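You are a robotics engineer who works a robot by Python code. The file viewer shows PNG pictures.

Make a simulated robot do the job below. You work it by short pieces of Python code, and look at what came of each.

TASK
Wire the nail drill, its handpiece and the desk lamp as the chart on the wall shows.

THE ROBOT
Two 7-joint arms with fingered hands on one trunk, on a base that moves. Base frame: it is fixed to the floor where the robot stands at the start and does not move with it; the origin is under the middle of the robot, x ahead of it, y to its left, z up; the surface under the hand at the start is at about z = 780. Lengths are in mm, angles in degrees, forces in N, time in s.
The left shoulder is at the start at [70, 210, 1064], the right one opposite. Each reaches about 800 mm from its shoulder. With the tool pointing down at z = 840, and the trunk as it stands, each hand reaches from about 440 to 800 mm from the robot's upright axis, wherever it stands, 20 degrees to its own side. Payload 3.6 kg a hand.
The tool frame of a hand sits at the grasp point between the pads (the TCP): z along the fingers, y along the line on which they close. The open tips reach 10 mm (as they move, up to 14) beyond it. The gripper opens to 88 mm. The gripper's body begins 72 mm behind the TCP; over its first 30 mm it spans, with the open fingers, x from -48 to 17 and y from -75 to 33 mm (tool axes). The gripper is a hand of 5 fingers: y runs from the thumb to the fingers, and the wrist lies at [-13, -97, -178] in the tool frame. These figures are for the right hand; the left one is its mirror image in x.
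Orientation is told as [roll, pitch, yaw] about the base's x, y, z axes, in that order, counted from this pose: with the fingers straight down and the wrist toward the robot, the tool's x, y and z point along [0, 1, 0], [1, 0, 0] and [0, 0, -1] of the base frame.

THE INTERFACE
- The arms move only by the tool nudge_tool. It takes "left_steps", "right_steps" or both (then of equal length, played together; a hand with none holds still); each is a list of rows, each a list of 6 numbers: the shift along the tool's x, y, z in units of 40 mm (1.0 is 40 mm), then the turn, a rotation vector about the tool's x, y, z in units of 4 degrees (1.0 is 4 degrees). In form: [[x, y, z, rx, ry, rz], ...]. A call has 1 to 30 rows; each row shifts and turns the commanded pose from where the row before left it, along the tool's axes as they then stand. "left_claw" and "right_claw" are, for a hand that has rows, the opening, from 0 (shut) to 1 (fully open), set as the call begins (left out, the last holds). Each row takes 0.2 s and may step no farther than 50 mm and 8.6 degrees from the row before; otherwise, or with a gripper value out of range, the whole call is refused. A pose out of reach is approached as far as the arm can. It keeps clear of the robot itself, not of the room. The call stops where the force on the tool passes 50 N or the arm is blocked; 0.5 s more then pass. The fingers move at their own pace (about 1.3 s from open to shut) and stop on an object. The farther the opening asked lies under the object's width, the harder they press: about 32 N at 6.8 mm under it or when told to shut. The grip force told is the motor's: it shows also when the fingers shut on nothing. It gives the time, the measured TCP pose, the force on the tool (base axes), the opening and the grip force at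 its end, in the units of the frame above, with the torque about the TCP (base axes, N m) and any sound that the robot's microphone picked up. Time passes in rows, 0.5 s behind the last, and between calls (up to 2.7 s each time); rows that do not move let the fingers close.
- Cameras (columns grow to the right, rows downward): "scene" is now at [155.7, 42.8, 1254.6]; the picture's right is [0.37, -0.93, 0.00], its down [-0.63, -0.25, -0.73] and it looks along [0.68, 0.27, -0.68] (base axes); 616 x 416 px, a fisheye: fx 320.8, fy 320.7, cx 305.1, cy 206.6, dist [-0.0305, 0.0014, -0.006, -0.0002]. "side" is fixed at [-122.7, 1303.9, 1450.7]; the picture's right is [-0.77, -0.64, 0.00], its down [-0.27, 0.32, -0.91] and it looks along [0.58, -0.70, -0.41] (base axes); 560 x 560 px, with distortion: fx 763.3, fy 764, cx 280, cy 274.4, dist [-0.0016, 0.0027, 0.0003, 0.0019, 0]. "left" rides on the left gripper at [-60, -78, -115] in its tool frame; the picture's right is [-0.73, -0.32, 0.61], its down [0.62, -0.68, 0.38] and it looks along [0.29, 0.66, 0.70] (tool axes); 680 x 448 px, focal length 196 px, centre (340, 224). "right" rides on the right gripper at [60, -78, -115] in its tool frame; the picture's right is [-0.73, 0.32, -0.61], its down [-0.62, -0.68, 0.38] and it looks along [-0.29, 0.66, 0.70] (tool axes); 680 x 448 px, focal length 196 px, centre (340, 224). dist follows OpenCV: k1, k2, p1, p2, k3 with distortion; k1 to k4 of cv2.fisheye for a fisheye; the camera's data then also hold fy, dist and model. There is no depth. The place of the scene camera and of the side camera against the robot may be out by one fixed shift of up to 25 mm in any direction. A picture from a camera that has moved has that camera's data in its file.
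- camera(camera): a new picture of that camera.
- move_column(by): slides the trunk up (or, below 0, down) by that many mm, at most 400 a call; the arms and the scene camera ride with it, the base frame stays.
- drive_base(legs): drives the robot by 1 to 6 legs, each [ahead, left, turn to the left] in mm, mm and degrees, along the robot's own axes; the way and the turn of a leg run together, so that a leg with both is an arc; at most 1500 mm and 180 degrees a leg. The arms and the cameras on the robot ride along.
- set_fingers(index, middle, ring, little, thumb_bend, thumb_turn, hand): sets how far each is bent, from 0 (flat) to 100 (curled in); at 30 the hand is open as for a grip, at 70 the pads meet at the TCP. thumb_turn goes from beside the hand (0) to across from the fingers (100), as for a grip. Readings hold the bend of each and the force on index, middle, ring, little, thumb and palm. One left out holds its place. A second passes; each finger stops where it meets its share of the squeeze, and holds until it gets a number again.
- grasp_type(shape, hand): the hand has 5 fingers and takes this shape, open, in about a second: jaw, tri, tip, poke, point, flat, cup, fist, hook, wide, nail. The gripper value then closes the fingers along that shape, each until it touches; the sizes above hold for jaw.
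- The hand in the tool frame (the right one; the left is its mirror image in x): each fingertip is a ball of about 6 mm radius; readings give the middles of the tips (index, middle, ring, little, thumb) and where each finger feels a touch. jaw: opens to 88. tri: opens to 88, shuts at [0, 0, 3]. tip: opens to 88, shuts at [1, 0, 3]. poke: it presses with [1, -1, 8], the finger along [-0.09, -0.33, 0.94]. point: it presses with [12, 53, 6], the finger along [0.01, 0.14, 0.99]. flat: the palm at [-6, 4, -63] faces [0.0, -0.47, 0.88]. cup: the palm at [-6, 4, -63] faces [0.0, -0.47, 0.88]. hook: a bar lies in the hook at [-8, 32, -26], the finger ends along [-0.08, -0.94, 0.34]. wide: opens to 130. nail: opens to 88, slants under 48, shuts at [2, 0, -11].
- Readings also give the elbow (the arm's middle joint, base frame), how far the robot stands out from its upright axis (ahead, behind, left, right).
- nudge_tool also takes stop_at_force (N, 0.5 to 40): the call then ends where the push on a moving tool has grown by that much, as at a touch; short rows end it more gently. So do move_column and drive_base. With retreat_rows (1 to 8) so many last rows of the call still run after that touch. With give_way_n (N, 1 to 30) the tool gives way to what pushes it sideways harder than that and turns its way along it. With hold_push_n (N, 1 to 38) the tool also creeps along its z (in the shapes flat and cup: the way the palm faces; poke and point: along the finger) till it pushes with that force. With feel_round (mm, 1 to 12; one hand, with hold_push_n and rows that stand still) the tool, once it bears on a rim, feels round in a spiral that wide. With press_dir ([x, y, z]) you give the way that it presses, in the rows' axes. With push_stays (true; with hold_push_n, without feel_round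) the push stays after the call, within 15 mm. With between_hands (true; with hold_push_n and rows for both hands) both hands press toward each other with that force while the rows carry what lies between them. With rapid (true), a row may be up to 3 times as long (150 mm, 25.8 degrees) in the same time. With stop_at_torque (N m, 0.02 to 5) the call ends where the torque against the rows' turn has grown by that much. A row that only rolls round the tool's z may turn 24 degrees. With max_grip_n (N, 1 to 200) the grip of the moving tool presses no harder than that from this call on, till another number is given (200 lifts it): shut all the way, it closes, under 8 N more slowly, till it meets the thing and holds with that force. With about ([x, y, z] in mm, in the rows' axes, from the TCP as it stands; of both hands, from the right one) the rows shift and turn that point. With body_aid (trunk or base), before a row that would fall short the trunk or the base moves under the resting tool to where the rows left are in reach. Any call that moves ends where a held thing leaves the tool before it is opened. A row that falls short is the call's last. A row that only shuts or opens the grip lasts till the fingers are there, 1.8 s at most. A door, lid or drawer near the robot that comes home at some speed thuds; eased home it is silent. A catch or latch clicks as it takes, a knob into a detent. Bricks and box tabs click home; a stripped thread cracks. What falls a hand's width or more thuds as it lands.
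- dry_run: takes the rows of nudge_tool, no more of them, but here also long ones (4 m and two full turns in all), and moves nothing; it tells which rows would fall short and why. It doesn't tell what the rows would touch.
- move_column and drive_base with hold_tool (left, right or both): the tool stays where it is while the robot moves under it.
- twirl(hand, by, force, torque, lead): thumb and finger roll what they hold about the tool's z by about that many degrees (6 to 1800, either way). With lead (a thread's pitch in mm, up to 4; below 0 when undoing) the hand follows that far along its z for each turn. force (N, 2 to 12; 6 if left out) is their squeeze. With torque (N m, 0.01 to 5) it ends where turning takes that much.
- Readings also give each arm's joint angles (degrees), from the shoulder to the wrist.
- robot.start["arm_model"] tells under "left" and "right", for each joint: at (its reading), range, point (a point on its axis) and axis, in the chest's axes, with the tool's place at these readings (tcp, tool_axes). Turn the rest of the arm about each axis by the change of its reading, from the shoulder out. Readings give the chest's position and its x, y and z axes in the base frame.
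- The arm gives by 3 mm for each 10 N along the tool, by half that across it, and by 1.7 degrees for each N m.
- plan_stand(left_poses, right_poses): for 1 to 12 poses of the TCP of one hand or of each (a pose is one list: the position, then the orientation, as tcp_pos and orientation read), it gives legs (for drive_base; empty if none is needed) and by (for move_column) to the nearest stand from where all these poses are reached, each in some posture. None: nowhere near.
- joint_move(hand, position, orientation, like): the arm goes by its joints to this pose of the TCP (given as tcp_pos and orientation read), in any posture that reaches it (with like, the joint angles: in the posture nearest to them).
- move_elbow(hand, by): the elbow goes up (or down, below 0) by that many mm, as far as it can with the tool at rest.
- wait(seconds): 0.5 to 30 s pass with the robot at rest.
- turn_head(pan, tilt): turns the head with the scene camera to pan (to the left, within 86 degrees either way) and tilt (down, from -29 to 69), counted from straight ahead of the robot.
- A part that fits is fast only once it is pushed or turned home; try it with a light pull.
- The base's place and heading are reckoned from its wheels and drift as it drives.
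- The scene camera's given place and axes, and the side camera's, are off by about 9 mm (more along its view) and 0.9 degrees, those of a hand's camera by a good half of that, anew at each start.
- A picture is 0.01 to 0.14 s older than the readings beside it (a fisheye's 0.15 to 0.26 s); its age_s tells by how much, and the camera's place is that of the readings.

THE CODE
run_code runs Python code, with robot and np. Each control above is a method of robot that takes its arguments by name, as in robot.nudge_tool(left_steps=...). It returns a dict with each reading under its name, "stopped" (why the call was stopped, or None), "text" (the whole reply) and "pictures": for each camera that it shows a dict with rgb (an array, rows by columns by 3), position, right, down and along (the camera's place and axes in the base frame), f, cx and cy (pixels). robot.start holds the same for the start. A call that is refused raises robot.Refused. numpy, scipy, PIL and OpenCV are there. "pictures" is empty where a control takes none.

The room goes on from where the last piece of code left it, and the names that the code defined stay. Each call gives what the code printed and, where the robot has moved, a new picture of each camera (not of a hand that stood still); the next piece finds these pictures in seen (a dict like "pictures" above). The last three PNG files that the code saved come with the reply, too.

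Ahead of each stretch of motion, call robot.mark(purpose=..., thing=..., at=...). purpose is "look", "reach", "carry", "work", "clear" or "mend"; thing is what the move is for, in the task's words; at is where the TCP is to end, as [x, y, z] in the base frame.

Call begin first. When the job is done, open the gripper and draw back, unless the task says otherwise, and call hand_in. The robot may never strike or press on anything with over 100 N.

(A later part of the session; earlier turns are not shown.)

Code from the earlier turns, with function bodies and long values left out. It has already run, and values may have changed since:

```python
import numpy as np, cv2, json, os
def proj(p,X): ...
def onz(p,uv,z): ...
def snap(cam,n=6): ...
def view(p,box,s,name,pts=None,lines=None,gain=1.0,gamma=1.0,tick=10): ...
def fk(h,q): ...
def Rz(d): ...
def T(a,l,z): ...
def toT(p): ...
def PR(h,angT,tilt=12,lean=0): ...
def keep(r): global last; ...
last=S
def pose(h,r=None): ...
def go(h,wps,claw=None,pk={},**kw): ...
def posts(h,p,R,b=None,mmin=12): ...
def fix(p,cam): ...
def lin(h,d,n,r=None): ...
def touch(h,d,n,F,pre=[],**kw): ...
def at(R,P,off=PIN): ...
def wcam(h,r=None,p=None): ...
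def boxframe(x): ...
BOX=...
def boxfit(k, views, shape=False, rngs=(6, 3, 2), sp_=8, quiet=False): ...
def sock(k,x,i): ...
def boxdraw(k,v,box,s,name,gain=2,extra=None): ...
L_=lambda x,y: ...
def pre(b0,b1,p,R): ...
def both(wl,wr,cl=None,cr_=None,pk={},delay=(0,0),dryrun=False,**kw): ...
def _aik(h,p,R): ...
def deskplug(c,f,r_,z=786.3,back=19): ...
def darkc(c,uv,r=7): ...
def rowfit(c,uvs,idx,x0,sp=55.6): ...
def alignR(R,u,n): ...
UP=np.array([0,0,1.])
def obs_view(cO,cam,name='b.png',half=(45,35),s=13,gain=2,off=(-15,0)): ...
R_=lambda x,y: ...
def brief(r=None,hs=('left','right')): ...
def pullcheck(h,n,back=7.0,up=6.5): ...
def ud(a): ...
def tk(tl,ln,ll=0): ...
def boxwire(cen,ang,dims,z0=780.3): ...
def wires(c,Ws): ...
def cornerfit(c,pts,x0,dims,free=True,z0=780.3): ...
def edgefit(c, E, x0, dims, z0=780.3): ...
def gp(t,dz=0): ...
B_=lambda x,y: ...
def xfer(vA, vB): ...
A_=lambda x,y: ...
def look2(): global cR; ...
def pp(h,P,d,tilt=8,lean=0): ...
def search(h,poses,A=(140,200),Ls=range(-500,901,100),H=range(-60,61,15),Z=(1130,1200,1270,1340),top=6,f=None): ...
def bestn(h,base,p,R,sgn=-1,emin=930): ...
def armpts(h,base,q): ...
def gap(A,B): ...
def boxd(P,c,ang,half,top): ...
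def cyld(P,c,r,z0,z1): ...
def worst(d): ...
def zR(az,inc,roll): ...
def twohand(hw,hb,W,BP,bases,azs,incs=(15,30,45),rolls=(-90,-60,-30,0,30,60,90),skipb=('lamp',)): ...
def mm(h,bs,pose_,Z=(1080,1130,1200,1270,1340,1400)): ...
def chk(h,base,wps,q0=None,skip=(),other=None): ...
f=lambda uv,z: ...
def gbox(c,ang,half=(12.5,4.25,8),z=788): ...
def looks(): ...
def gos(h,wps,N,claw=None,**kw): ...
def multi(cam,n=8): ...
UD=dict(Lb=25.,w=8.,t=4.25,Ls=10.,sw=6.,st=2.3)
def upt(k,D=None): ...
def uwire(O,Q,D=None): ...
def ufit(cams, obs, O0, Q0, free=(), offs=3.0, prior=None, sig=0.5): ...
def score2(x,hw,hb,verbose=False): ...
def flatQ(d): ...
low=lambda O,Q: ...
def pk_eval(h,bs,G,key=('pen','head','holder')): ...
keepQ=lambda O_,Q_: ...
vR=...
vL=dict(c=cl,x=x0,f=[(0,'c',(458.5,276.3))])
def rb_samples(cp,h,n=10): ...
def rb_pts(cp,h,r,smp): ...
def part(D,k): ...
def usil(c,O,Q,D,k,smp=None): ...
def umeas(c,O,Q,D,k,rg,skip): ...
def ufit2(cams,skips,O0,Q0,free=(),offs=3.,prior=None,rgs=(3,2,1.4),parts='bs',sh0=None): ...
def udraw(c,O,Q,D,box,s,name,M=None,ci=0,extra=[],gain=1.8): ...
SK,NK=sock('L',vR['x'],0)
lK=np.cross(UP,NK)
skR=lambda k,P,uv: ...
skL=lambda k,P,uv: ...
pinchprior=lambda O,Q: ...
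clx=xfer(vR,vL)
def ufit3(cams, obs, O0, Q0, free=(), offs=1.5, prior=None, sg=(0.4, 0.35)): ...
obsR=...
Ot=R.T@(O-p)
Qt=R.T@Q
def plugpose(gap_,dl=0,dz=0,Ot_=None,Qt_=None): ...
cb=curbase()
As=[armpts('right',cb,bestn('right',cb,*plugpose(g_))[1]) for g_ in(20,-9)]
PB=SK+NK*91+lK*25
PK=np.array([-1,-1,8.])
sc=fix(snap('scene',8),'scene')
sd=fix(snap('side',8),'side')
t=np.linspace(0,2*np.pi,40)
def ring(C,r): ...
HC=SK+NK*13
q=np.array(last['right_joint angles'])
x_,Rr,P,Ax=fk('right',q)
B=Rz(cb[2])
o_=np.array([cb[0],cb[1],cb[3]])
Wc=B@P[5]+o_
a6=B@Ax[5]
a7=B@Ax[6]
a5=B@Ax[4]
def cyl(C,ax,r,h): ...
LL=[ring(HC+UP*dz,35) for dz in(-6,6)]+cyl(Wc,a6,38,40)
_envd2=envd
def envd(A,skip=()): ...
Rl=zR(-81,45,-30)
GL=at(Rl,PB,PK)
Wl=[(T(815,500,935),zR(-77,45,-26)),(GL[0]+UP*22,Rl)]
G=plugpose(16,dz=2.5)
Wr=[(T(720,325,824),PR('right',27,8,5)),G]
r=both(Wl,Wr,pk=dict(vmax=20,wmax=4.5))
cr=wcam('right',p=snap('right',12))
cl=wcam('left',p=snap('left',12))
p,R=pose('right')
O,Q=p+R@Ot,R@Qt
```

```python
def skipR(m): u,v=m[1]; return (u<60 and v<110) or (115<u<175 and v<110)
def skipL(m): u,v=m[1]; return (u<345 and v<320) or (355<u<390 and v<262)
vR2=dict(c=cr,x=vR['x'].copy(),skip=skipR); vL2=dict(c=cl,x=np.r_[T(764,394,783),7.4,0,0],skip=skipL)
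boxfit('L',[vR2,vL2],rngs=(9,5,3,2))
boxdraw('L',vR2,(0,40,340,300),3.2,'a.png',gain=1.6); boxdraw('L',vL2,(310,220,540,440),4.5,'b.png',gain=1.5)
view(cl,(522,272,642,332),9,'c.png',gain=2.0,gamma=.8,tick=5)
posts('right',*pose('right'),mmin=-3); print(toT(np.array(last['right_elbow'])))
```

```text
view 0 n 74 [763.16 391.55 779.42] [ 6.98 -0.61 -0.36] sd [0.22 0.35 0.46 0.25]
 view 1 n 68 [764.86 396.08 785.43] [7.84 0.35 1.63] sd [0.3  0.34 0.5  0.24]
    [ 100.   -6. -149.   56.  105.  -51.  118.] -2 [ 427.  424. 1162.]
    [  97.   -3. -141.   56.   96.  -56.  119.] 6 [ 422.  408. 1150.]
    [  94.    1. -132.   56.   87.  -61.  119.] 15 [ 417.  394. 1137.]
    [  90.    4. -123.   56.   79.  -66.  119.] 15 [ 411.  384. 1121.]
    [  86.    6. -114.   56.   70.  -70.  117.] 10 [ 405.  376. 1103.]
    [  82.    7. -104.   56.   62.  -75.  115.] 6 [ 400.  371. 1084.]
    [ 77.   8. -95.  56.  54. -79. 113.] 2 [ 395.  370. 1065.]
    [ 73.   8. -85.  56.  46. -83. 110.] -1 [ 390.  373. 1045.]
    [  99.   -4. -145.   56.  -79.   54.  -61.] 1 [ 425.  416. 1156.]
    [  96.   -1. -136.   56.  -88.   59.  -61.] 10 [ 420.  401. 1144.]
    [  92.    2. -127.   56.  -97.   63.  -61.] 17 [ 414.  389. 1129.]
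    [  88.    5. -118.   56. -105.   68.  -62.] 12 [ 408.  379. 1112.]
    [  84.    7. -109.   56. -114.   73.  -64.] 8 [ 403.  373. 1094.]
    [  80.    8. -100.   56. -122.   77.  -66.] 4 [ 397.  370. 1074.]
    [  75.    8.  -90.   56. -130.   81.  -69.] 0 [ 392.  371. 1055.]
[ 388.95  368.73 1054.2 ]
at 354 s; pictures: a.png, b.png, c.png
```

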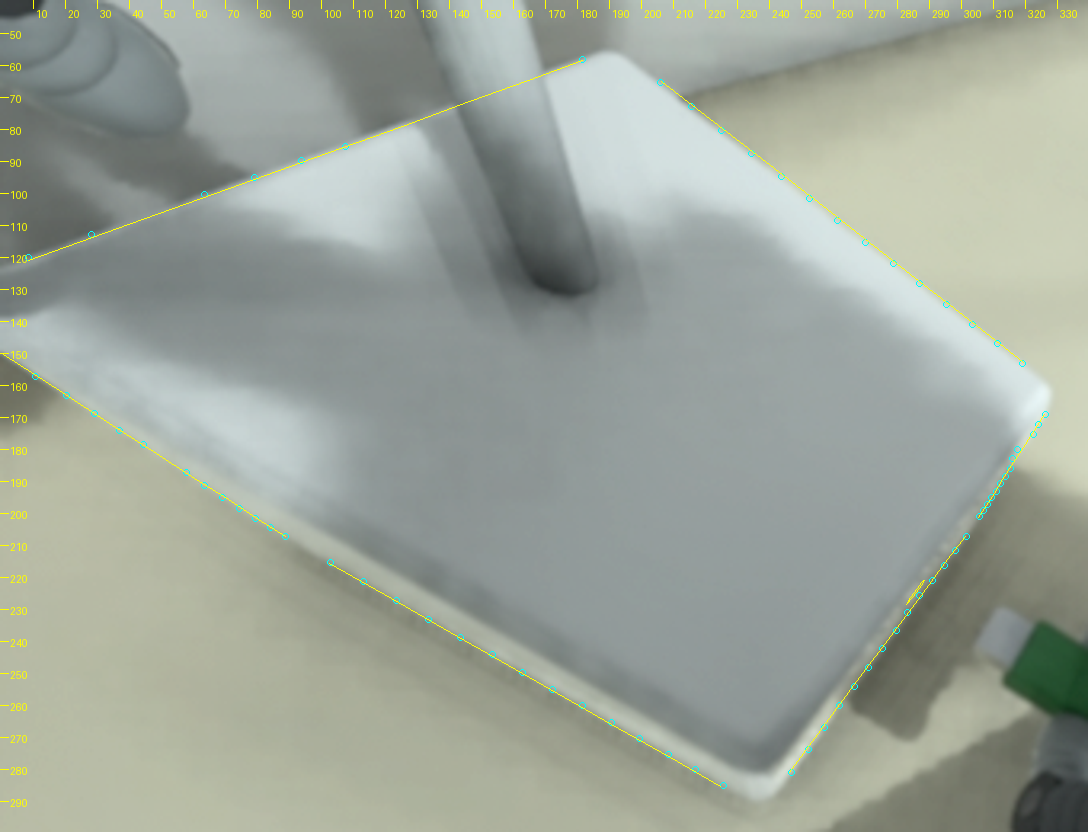

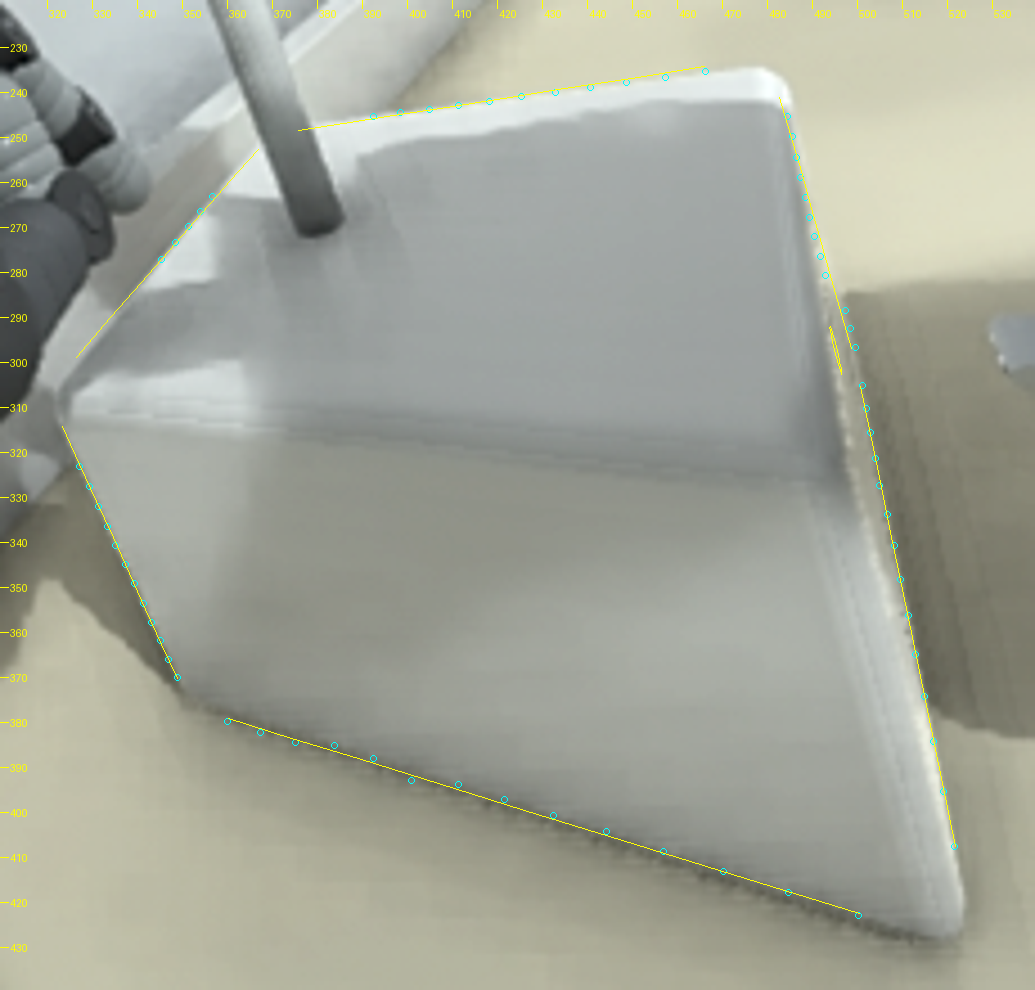

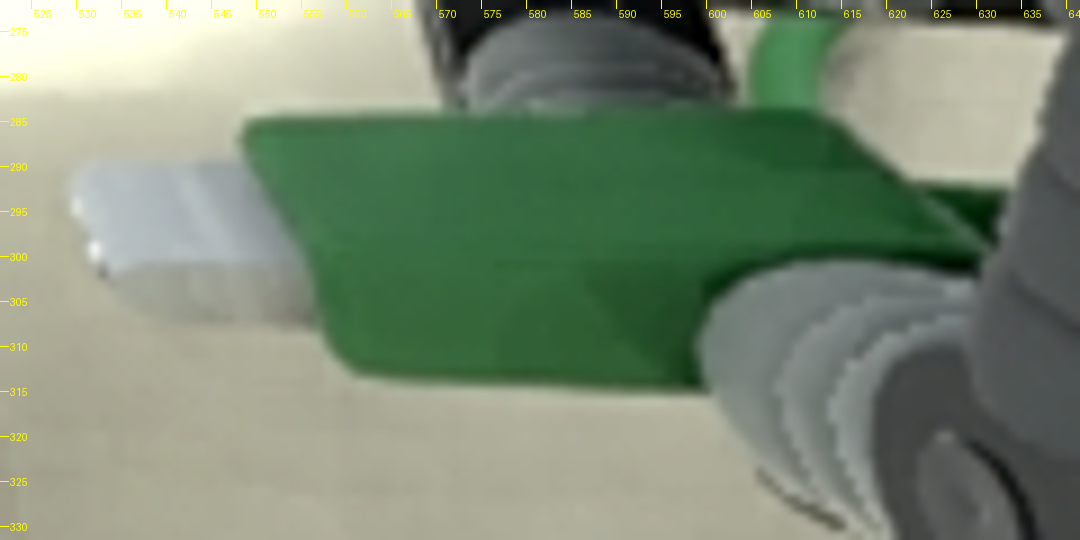

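```python
cl=wcam('left',p=snap('left',24)); vL2['c']=cl
vL2['skip']=lambda m: skipL(m) or (m[1][0]>484 and m[1][1]<283)
boxfit('L',[vR,vL,vR2,vL2],shape=True,rngs=(3,2,1.5))
def facepts(v,pts):
    O_,Q_=boxframe(v['x']); B_=BOX['L']; return proj(v['c'],[O_+Q_@[-B_['pr']-.3,y,B_['sz']+z] for y,z in pts])
S=[(7.5,3.3),(-7.5,3.3),(-7.5,-3.3),(7.5,-3.3),(7.5,3.3)]
view(cl,(480,265,515,335),14,'a.png',gain=1.8,gamma=1.3,tick=5,pts=facepts(vL2,S))
view(cr,(265,195,315,250),16,'b.png',gain=1.8,gamma=1.3,tick=5,pts=facepts(vR2,S))
```

```text
shape [107.69  97.88  68.12   4.82  40.51   0.    11.85   8.12   0.07] [1.18 1.09 0.94 1.22 0.82 0.4  0.19 0.43 0.45]
 view 0 n 49 [764.51 390.07 781.33] [ 7.31 -0.09  0.01] sd [0.57 0.77 2.17 0.16]
 view 1 n 83 [761.3  398.34 788.15] [ 7.96 -0.12  0.01] sd [2.95 2.59 2.85 0.48]
 view 2 n 70 [762.88 391.27 779.73] [ 7.27 -0.38 -0.28] sd [0.39 0.53 1.87 0.14]
 view 3 n 60 [764.89 395.77 784.59] [7.53 0.03 0.06] sd [0.82 1.31 1.6  0.16]
at 354 s; pictures: a.png, b.png
```

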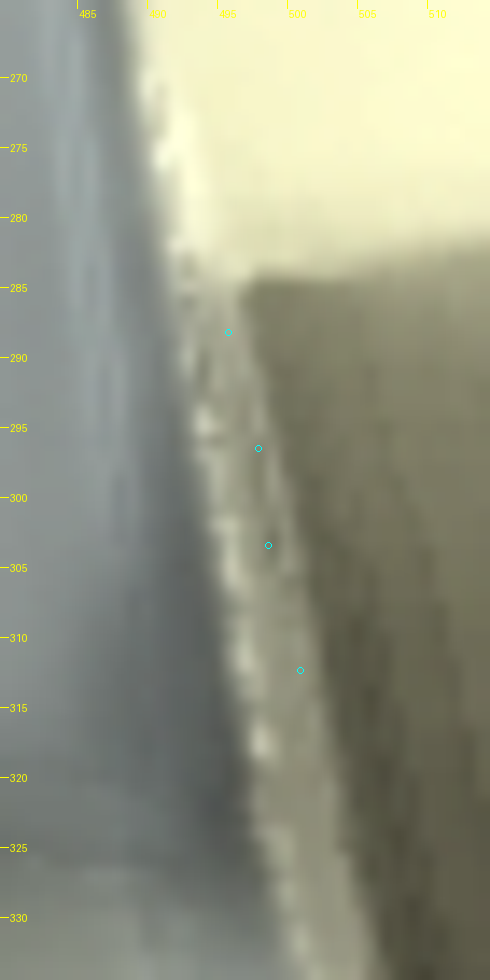

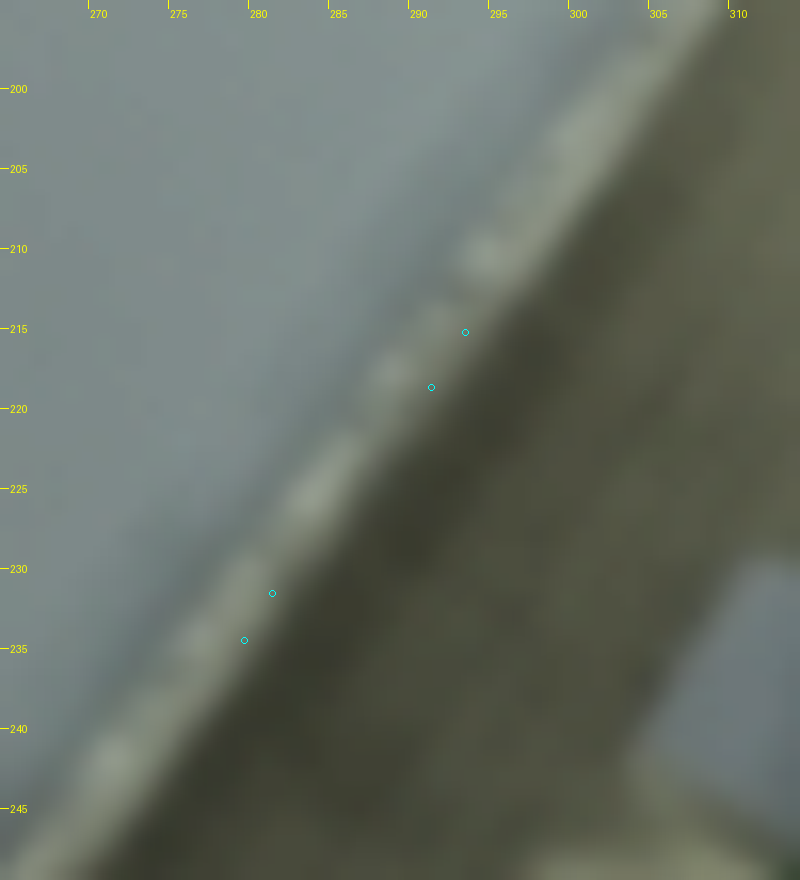

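```python
SK,NK=sock('L',vR2['x'],0); NK[2]=0; NK/=np.linalg.norm(NK); lK=np.cross(UP,NK); print('SK',toT(SK))
clx=xfer(vR2,vL2); clx['rgb']=cl['rgb']
obsL=[(1,'b',(0,-1,1),[(552,284.3),(565,284.0),(610,283.3)]),(1,'b',(0,1,-1),[(563,313.5),(580,314.3),(598,315)]),(1,'b',(2,1,-1),[(548.2,286.5)]),(1,'b',(1,1,-1),[(557.5,309)]),(1,'b',(1,-1,1),[(616,286.5),(621,290.5)]),
(1,'s',(0,-1,1),[(534,289.5),(545,289.3)]),(1,'s',(0,1,-1),[(542,307.3),(553,307.7)]),(1,'s',(2,1,-1),[(529.2,292)]),(1,'s',(1,1,-1),[(533,301.5)])]
O,Q,D,sh=ufit3([cr,clx],obsR+obsL,p+R@Ot,R@Qt,free=('w','t','Lb','Ls','sw','st'),offs=0.4,sg=(.4,.5))
print('tool',(R.T@(O-p)).round(1),(R.T@Q).round(3))
def rep(O,Q):
    tip=O+Q[:,0]*UD['Ls']-SK; print('tip: gap %.1f left %.1f up %.1f | yaw %.1f pitch %.1f roll %.1f'%(-tip@NK,tip@lK,tip[2],np.degrees(np.arcsin(Q[:,0]@lK)),np.degrees(np.arcsin(Q[2,0])),np.degrees(np.arcsin(Q[2,1]))))
rep(O,Q)
udraw(cr,O,Q,D,(298,222,362,278),16,'a.png'); udraw(clx,O+sh[1],Q,D,(522,272,642,332),9,'b.png')
fl=np.array(last['left_tcp_pos'])+pose('left')[1]@(PK+[-1.2,-2.3,-.4]); Ob,Qb=boxframe(vL2['x']); print('left finger in box frame',Qb.T@(fl-Ob), 'pole',Qb.T@(onz(cl,[(380,269.5)],Ob[2]+68.1)[0]-Ob))
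```

```text
SK [762.8  391.6  820.24]
front T [737.6 386.3 821.1] dir 6.7 pitch -1.5 roll 3.8 {'w': 7.97, 't': 4.54, 'Lb': 24.74, 'Ls': 9.28, 'sw': 6.5, 'st': 2.17} shift [[-0.1  0.  -0.1]] sd [0.2 0.4 0.8] sd roll,pitch,yaw [3. 1. 1.]
   res [[0.6, -0.1, -0.0, -0.1, -0.7], [0.1, 0.0, 0.1], [-0.3, -0.7, 0.2], [0.3], [0.2], [0.6, 0.1], [-0.2, -0.2], [1.9, 0.3], [0.1, 0.2, 0.1], [-0.1, -0.2, 0.1], [-0.5], [-0.0], [0.8, -0.3], [-0.5, -0.2], [0.1, 0.1], [0.2], [-1.0]]
tool [23.   1.  -7.6] [[ 0.99  0.01  0.16]
 [ 0.03 -0.99 -0.1 ]
 [ 0.16  0.1  -0.98]]
tip: gap 16.4 left -2.2 up 0.6 | yaw -0.6 pitch -1.5 roll 3.8
left finger in box frame [89.95 21.57 86.92] pole [73.56  1.13 68.14]
at 354 s; pictures: a.png, b.png
```

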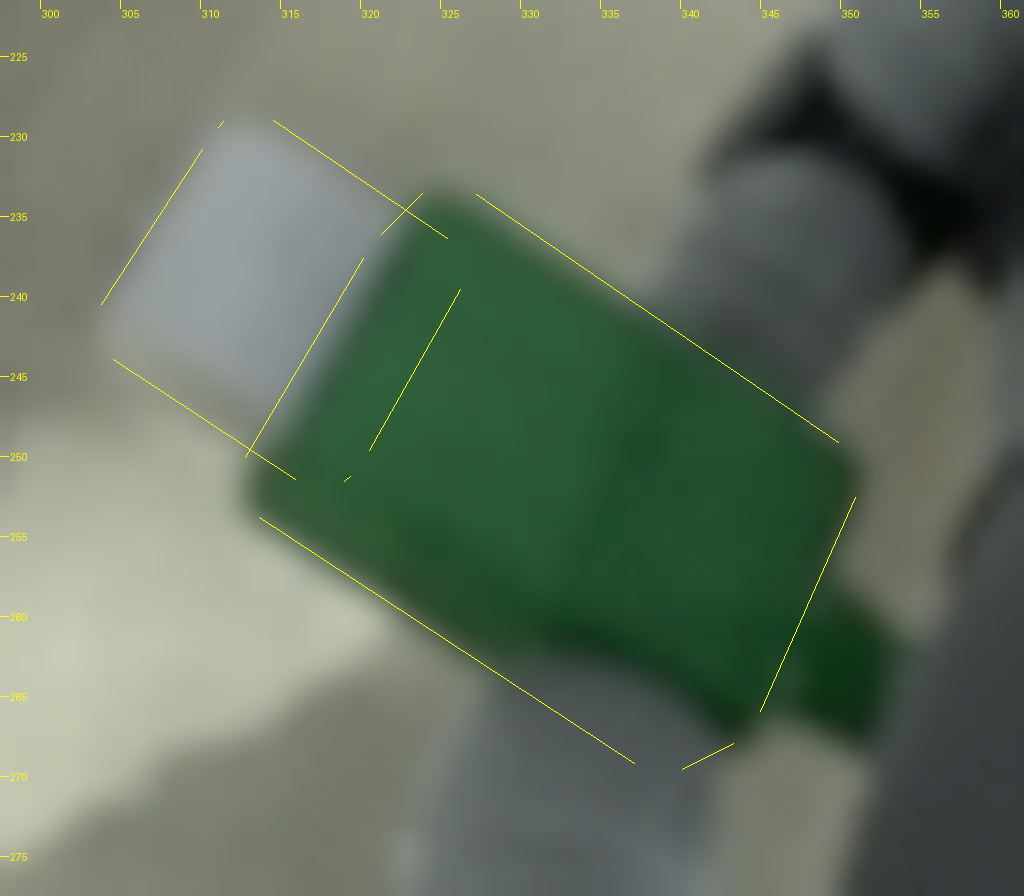

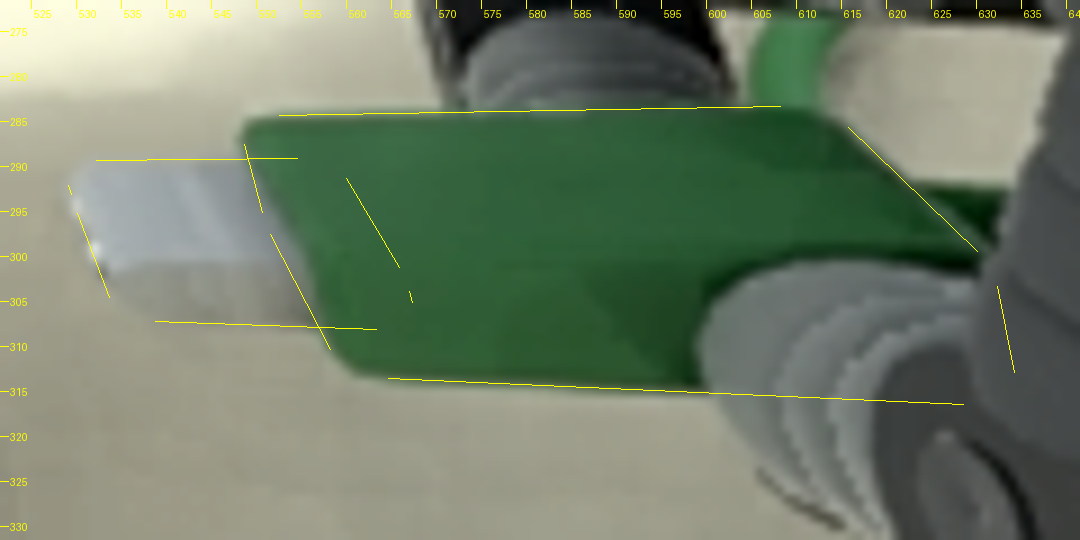

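```python
view(cl,(545,280,605,320),16,'a.png',gain=3.2,gamma=1.3,tick=5)
def crease(c,O,Q,k,uvs,D=None):
    C,h,r_=part(D or UD,k); a,b=proj(c,[O+Q@[x,h[1]-.29*r_,h[2]-.29*r_] for x in(-10,10)]); d=(b-a)/np.linalg.norm(b-a); return (np.array(uvs,float)-a)@[-d[1],d[0]]
g=cl['rgb'].astype(float)
print('col560-575',g[294:308,562:576,1].mean(1).round(1)); print('shell',g[294:308,541:550,1].mean(1).round(1))
pr2=lambda O,Q:np.r_[crease(clx,O,Q,'b',[(568,300.5)])/.6,crease(clx,O,Q,'s',[(545,300.4)])/.6]
O,Q,D,sh=ufit3([cr,clx],obsR+obsL,p+R@Ot,R@Qt,free=('w','t','Lb','Ls','sw','st'),offs=0.4,sg=(.4,.5),prior=pr2); rep(O,Q); print(pr2(O,Q))
```

```text
col560-575 [44.  43.7 43.6 43.6 43.1 42.9 43.1 42.8 42.1 41.7 41.3 40.9 40.4 40.4]
shell [77.9 78.4 79.2 80.6 81.  82.2 82.7 73.6 70.9 71.  70.7 69.7 67.9 67.1]
front T [737.6 386.3 821.1] dir 6.8 pitch -1.3 roll 3.1 {'w': 7.99, 't': 4.48, 'Lb': 24.76, 'Ls': 9.28, 'sw': 6.49, 'st': 2.12} shift [[-0.1  0.  -0.2]] sd [0.2 0.4 0.7] sd roll,pitch,yaw [2.4 1.  0.9]
   res [[0.6, -0.1, -0.0, -0.1, -0.7], [0.1, -0.0, 0.1], [-0.3, -0.6, 0.1], [0.3], [0.2], [0.6, 0.2], [-0.2, -0.2], [1.9, 0.4], [0.0, 0.2, 0.2], [-0.1, -0.1, 0.2], [-0.5], [0.0], [0.9, -0.4], [-0.6, -0.3], [0.1, 0.1], [0.2], [-1.0]]
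tip: gap 16.4 left -2.1 up 0.7 | yaw -0.5 pitch -1.3 roll 3.1
[-0.7  0.8]
at 354 s; pictures: a.png
```

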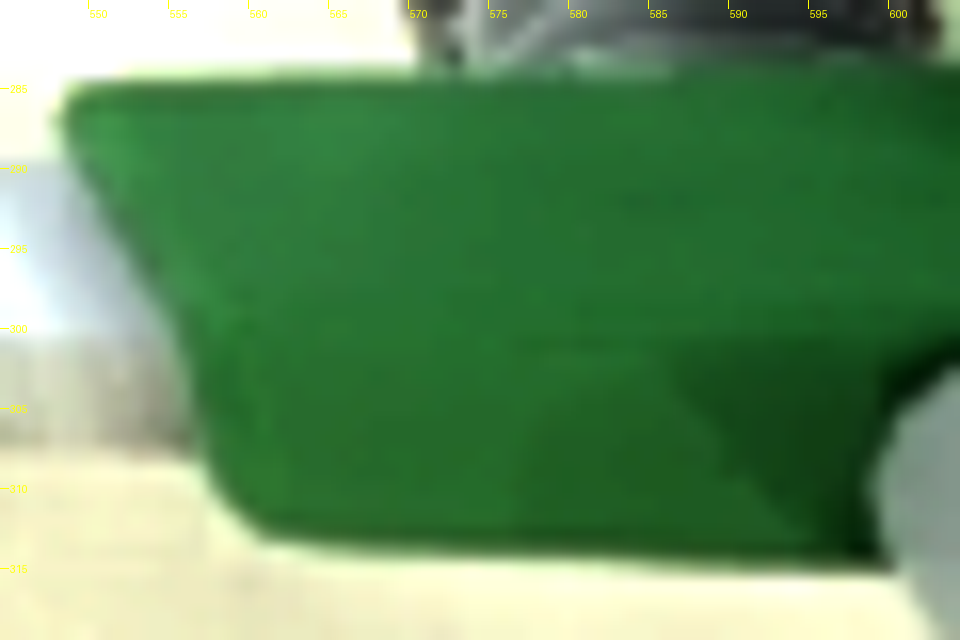

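```python
UD.update(w=8.0,t=4.45,Lb=24.75,Ls=9.25,sw=6.45,st=2.15)
Ot=R.T@(O-p); Qt=R.T@Q
robot.mark(purpose='carry',thing='green USB plug to LAMP POWER',at=pose('right')[0].round().tolist())
r=keep(robot.move_elbow(hand='right',by=65)); brief(r,('right',))
pl_,Rl_=pose('left')
robot.mark(purpose='work',thing='hold the desk lamp down',at=(pl_-UP*19).round().tolist())
r=touch('left',-UP*14,7,3,pre=lin('left',-UP*11+lK*0,2)); print(r['left_touch'])
```

```text
t 355.1 stopped: None base [-114.5, 759.1, -6.5] chest [-109.8, 756.0, 1131.3]
right T [715.9 386.4 810.7] ori [8.1, 9.5, -60.3] F [0.2, -0.1, 0.7] M [0.01, -0.01, 0.01] open 12.6 grip 6.2 
    q [90.7, 4.7, -121.4, 58.3, 76.9, -66.9, 119.5] ff [5.3, 0.0, 0.1, 0.1, 5.4, 0.0]
t 357.7 stopped: stopped in row 9 (left hand): the force on the tool changed by as much as was asked; the commanded pose now lies on the row's line, as far along as the tool got base [-114.5, 759.1, -6.5] chest [-110.1, 755.9, 1131.3]
left T [852.8 432.1 856.4] ori [-26.6, -37.6, -19.8] F [0.0, 0.5, 1.0] M [-0.01, 0.01, 0.04] open 0.0 grip 0.0 
    q [64.9, 19.9, -81.9, 48.7, 26.5, 6.7, 65.8] ff [1.7, 0.0, 0.0, 0.0, 0.1, 0.0]
[[0.1, -3.0, 6.0], None, None, None, None]
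at 358 s; pictures: scene, left, side
```

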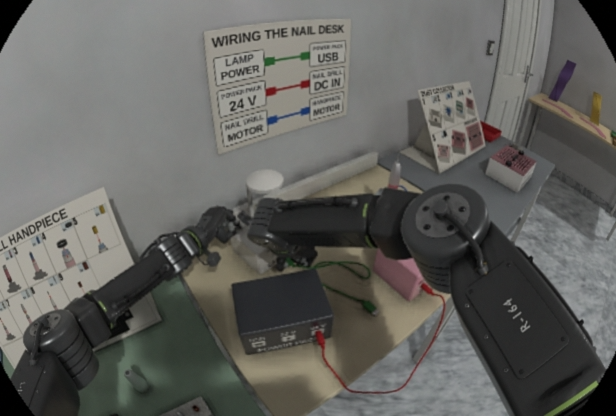

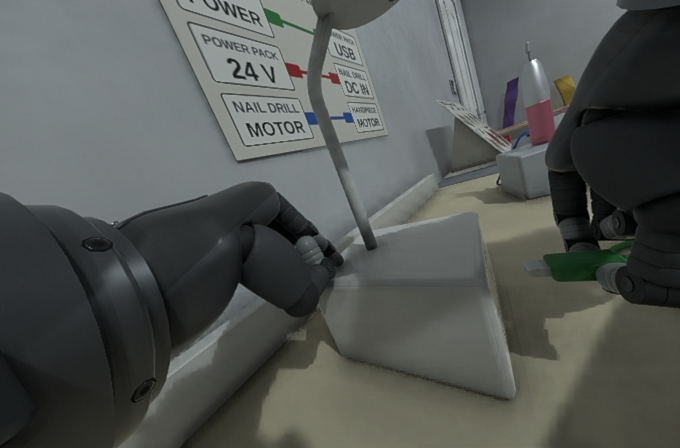

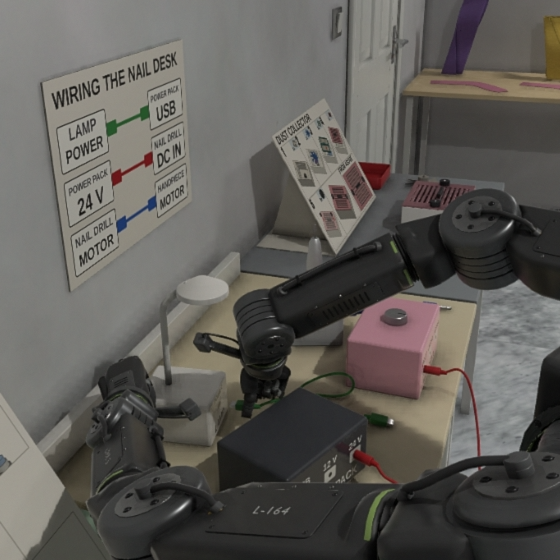

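```python
pl_,Rl_=pose('left'); pd=Rl_.T@(-UP-NK*0.08); pd/=np.linalg.norm(pd)
r=keep(robot.nudge_tool(left_steps=[[0]*6]*6,hold_push_n=16,press_dir=pd.tolist(),push_stays=True)); brief(r); print(r['left_touch'],r['left_fingertips'])
cr=wcam('right',p=snap('right',12)); cl=wcam('left',p=snap('left',16))
def skipR(m): u,v=m[1]; return (u<175 and v<125)
def skipL(m): u,v=m[1]; return (u<385 and v<320) or (m[1][0]>478 and m[1][1]<262)
vR3=dict(c=cr,x=vR2['x'].copy(),skip=skipR); vL3=dict(c=cl,x=vL2['x'].copy(),skip=skipL)
boxfit('L',[vR3,vL3],rngs=(6,4,2,1.5))
boxdraw('L',vR3,(0,40,380,300),2.8,'a.png',gain=1.6); boxdraw('L',vL3,(290,190,640,420),3,'b.png',gain=1.5)
```

```text
t 359.5 stopped: None base [-114.5, 759.1, -6.5] chest [-113.3, 757.3, 1130.0]
left T [851.1 433.3 854.6] ori [-27.0, -38.2, -19.7] F [-1.9, 1.6, 16.3] M [-0.03, -0.09, 0.02] open 0.0 grip 0.0 
    q [64.2, 19.4, -81.3, 47.6, 26.4, 8.0, 65.3] ff [16.1, 0.0, 0.0, 0.1, 0.1, 0.0]
right T [715.2 387.5 811.9] ori [8.1, 9.5, -60.3] F [-0.3, -0.5, 0.0] M [-0.01, 0.01, -0.03] open 12.5 grip 5.8 
    q [90.3, 4.5, -121.2, 57.5, 77.0, -66.9, 119.0] ff [5.4, 0.0, 0.0, 0.1, 5.3, 0.1]
[[1.4, 1.7, 7.0], None, None, None, None] [[-2.0, 1.4, 3.6], [7.9, -2.4, -38.9], [21.0, -5.9, -46.5], [32.1, -7.0, -52.3], [-4.9, -2.8, -34.3]]
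 view 0 n 62 [763.34 391.85 780.08] [ 7.27 -0.33 -0.34] sd [0.15 0.17 0.34 0.14]
 view 1 n 51 [763.45 394.82 783.07] [ 7.21 -2.47 -0.33] sd [0.28 0.41 0.41 0.17]
at 360 s; pictures: scene, side, a.png, b.png
```

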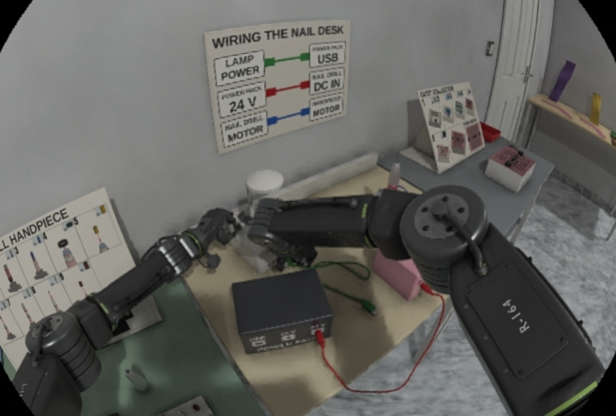

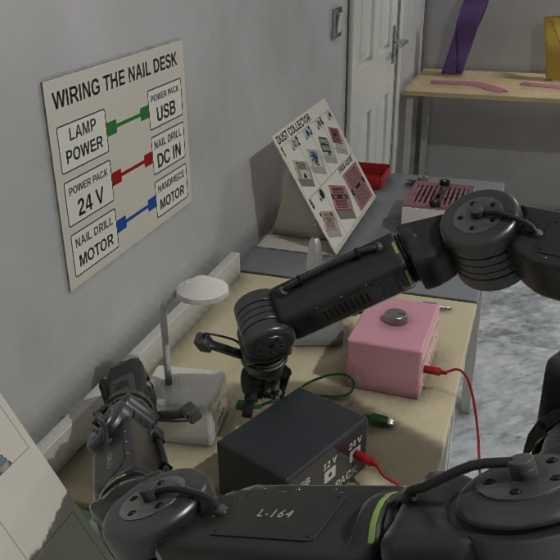

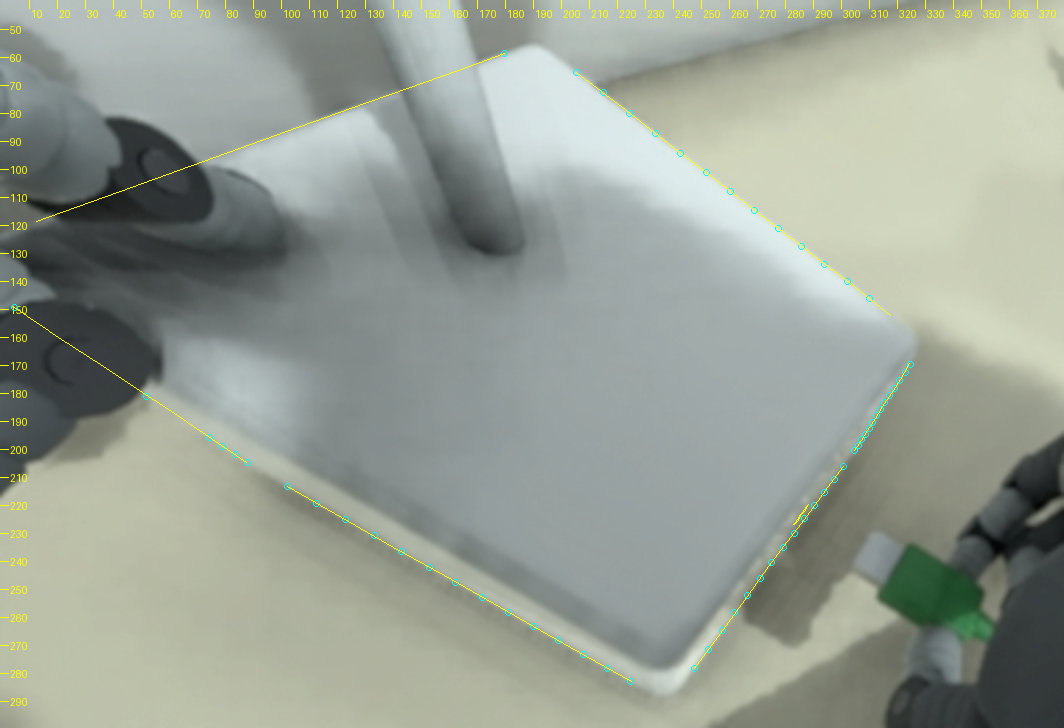

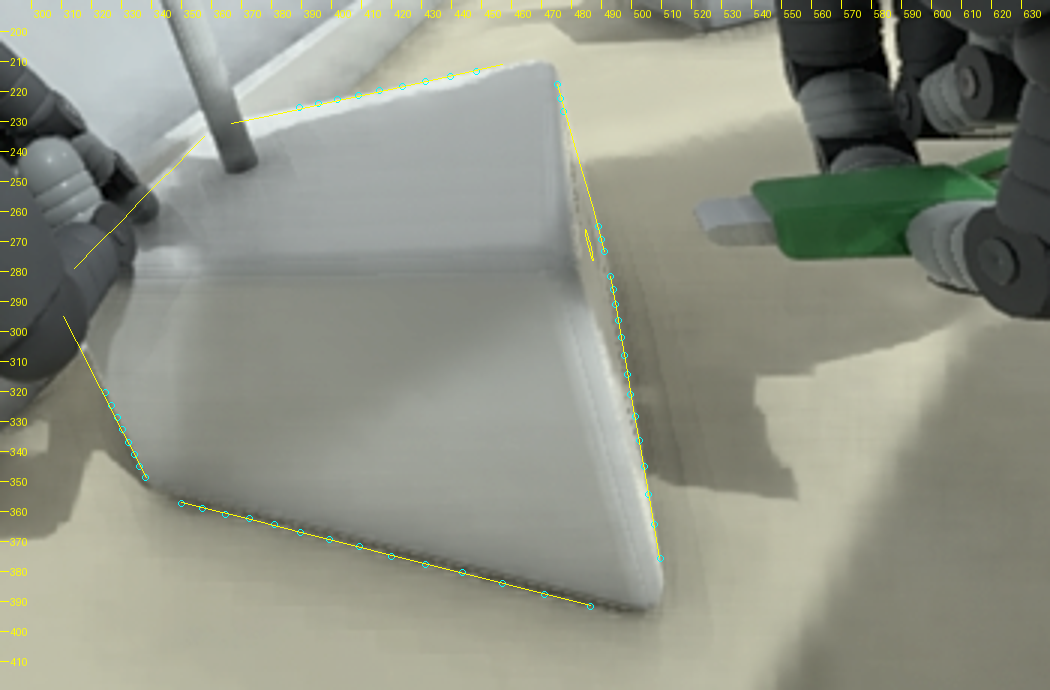

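```python
SK,NK=sock('L',vR3['x'],0); NK[2]=0; NK/=np.linalg.norm(NK); lK=np.cross(UP,NK); print(toT(SK))
G=plugpose(3.5)
robot.mark(purpose='work',thing='green USB plug into LAMP POWER',at=plugpose(-9)[0].round().tolist())
r=go('right',[G],pk=dict(vmax=5,wmax=1.5)); p,R=pose('right'); rep(p+R@Ot,R@Qt); brief(r,('left',))
cr=wcam('right',p=snap('right',12)); cl=wcam('left',p=snap('left',24))
vR4=dict(c=cr,x=vR3['x'].copy(),skip=lambda m:(m[1][0]<200 and m[1][1]<135) or (m[1][0]<75) or (285<m[1][0]<320 and 222<m[1][1]<250)); boxfit('L',[vR4],rngs=(3,2,1.5))
SK4=sock('L',vR4['x'],0)[0]; print(toT(SK4))
udraw(cr,p+R@Ot,R@Qt,UD,(275,205,365,280),12,'a.png',extra=[facepts(vR4,S)])
view(cl,(470,240,590,300),9,'b.png',gain=2.0,gamma=1.1,tick=5)
```

```text
[763.2  392.15 820.59]
t 361.8 stopped: None base [-114.5, 759.1, -6.5] chest [-113.0, 757.1, 1130.0]
right T [728.5 389.1 808.6] ori [9.6, 6.6, -59.5] F [-0.9, 0.1, -0.7] M [-0.01, 0.03, -0.02] open 12.5 grip 5.9 
    q [89.1, 1.5, -122.0, 53.5, 74.7, -66.2, 119.3] ff [5.3, 0.1, 0.1, 0.0, 5.3, 0.0]
tip: gap 4.1 left -0.4 up -0.7 | yaw 0.1 pitch 0.3 roll 0.2
t 361.8 stopped: None base [-114.5, 759.1, -6.5] chest [-113.0, 757.1, 1130.0]
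left T [851.9 432.1 854.9] ori [-27.0, -38.2, -19.7] F [0.6, 0.0, 15.7] M [-0.04, -0.09, -0.02] open 0.0 grip 0.0 
    q [64.3, 19.2, -81.4, 47.3, 26.4, 8.0, 65.4] ff [16.4, 0.0, 0.0, 0.0, 0.1, 0.1]
 view 0 n 54 [763.45 392.2  779.36] [7.39 1.6  0.18] sd [0.32 0.22 0.36 0.16]
[763.15 391.11 819.86]
at 362 s; pictures: scene, right, side, a.png, b.png
```

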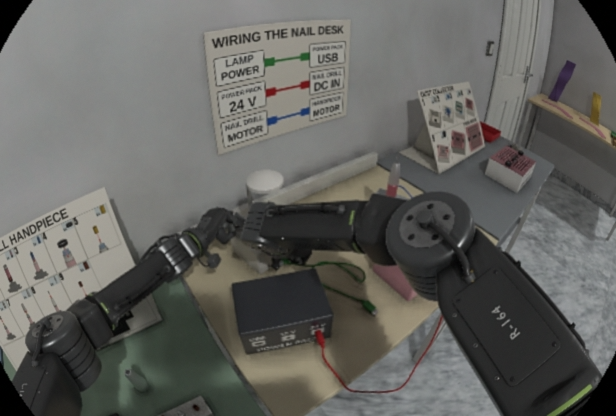

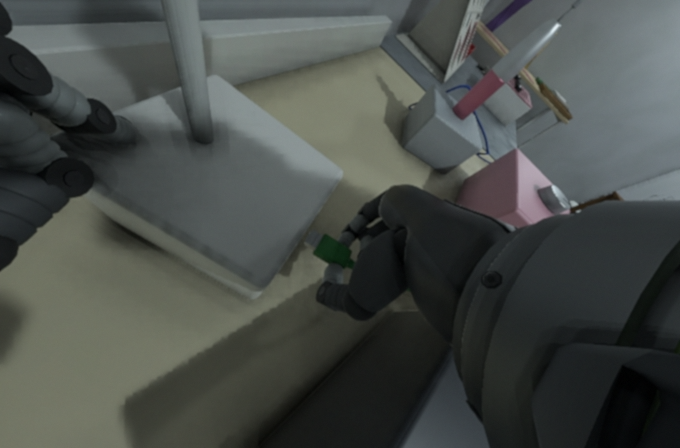

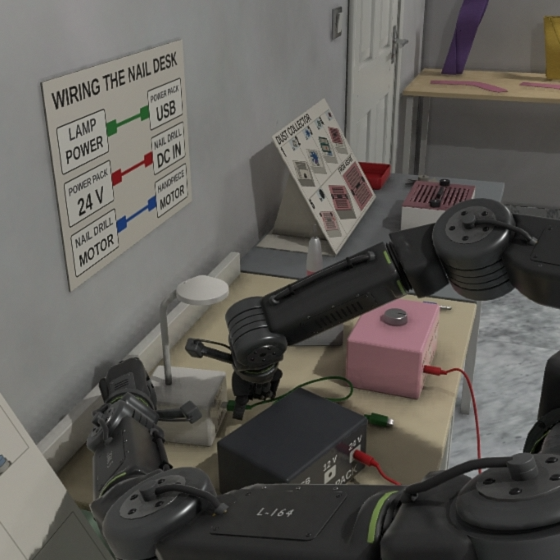

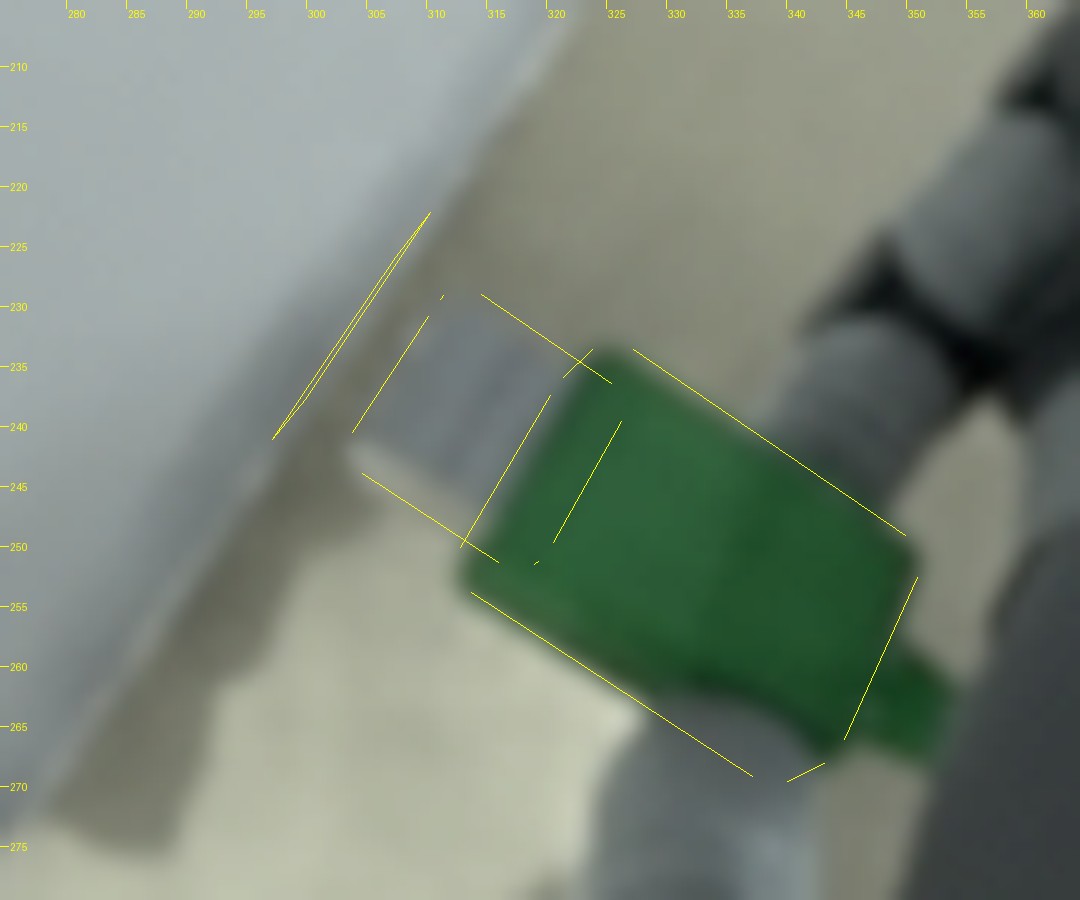

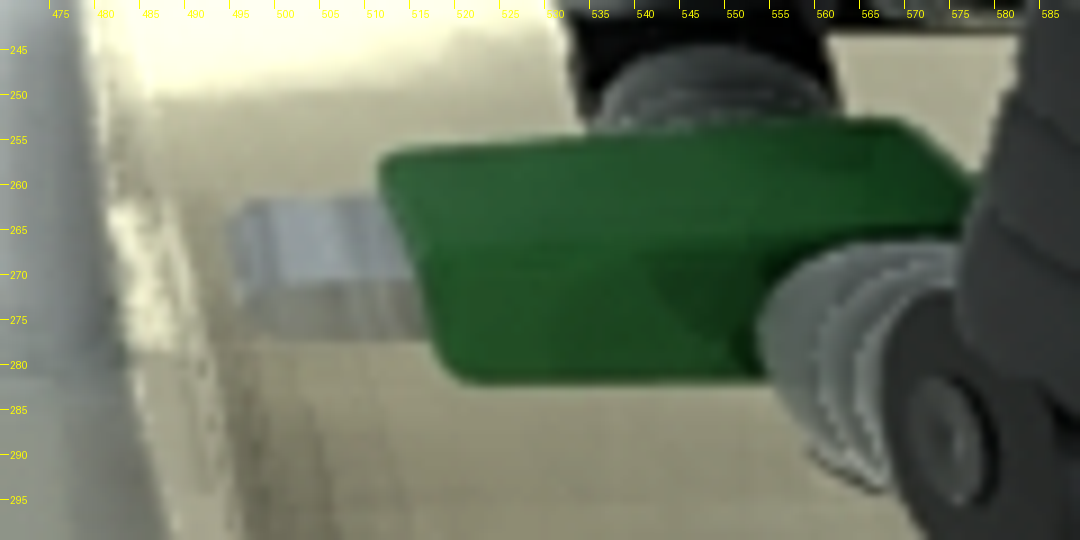

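```python
vL4=dict(c=cl,x=vL2['x'].copy(),M=[])
boxdraw('L',vL4,(290,190,540,410),4.5,'a.png',gain=1.9,extra=[facepts(vL4,S)])
a=cl['rgb'].astype(float); 
view(dict(rgb=np.clip((a-a[250:295,478:496].min())*3.2,0,255)),(472,245,512,295),20,'b.png',tick=5,pts=facepts(vL4,S))
```

```text
at 362 s; pictures: a.png, b.png
```

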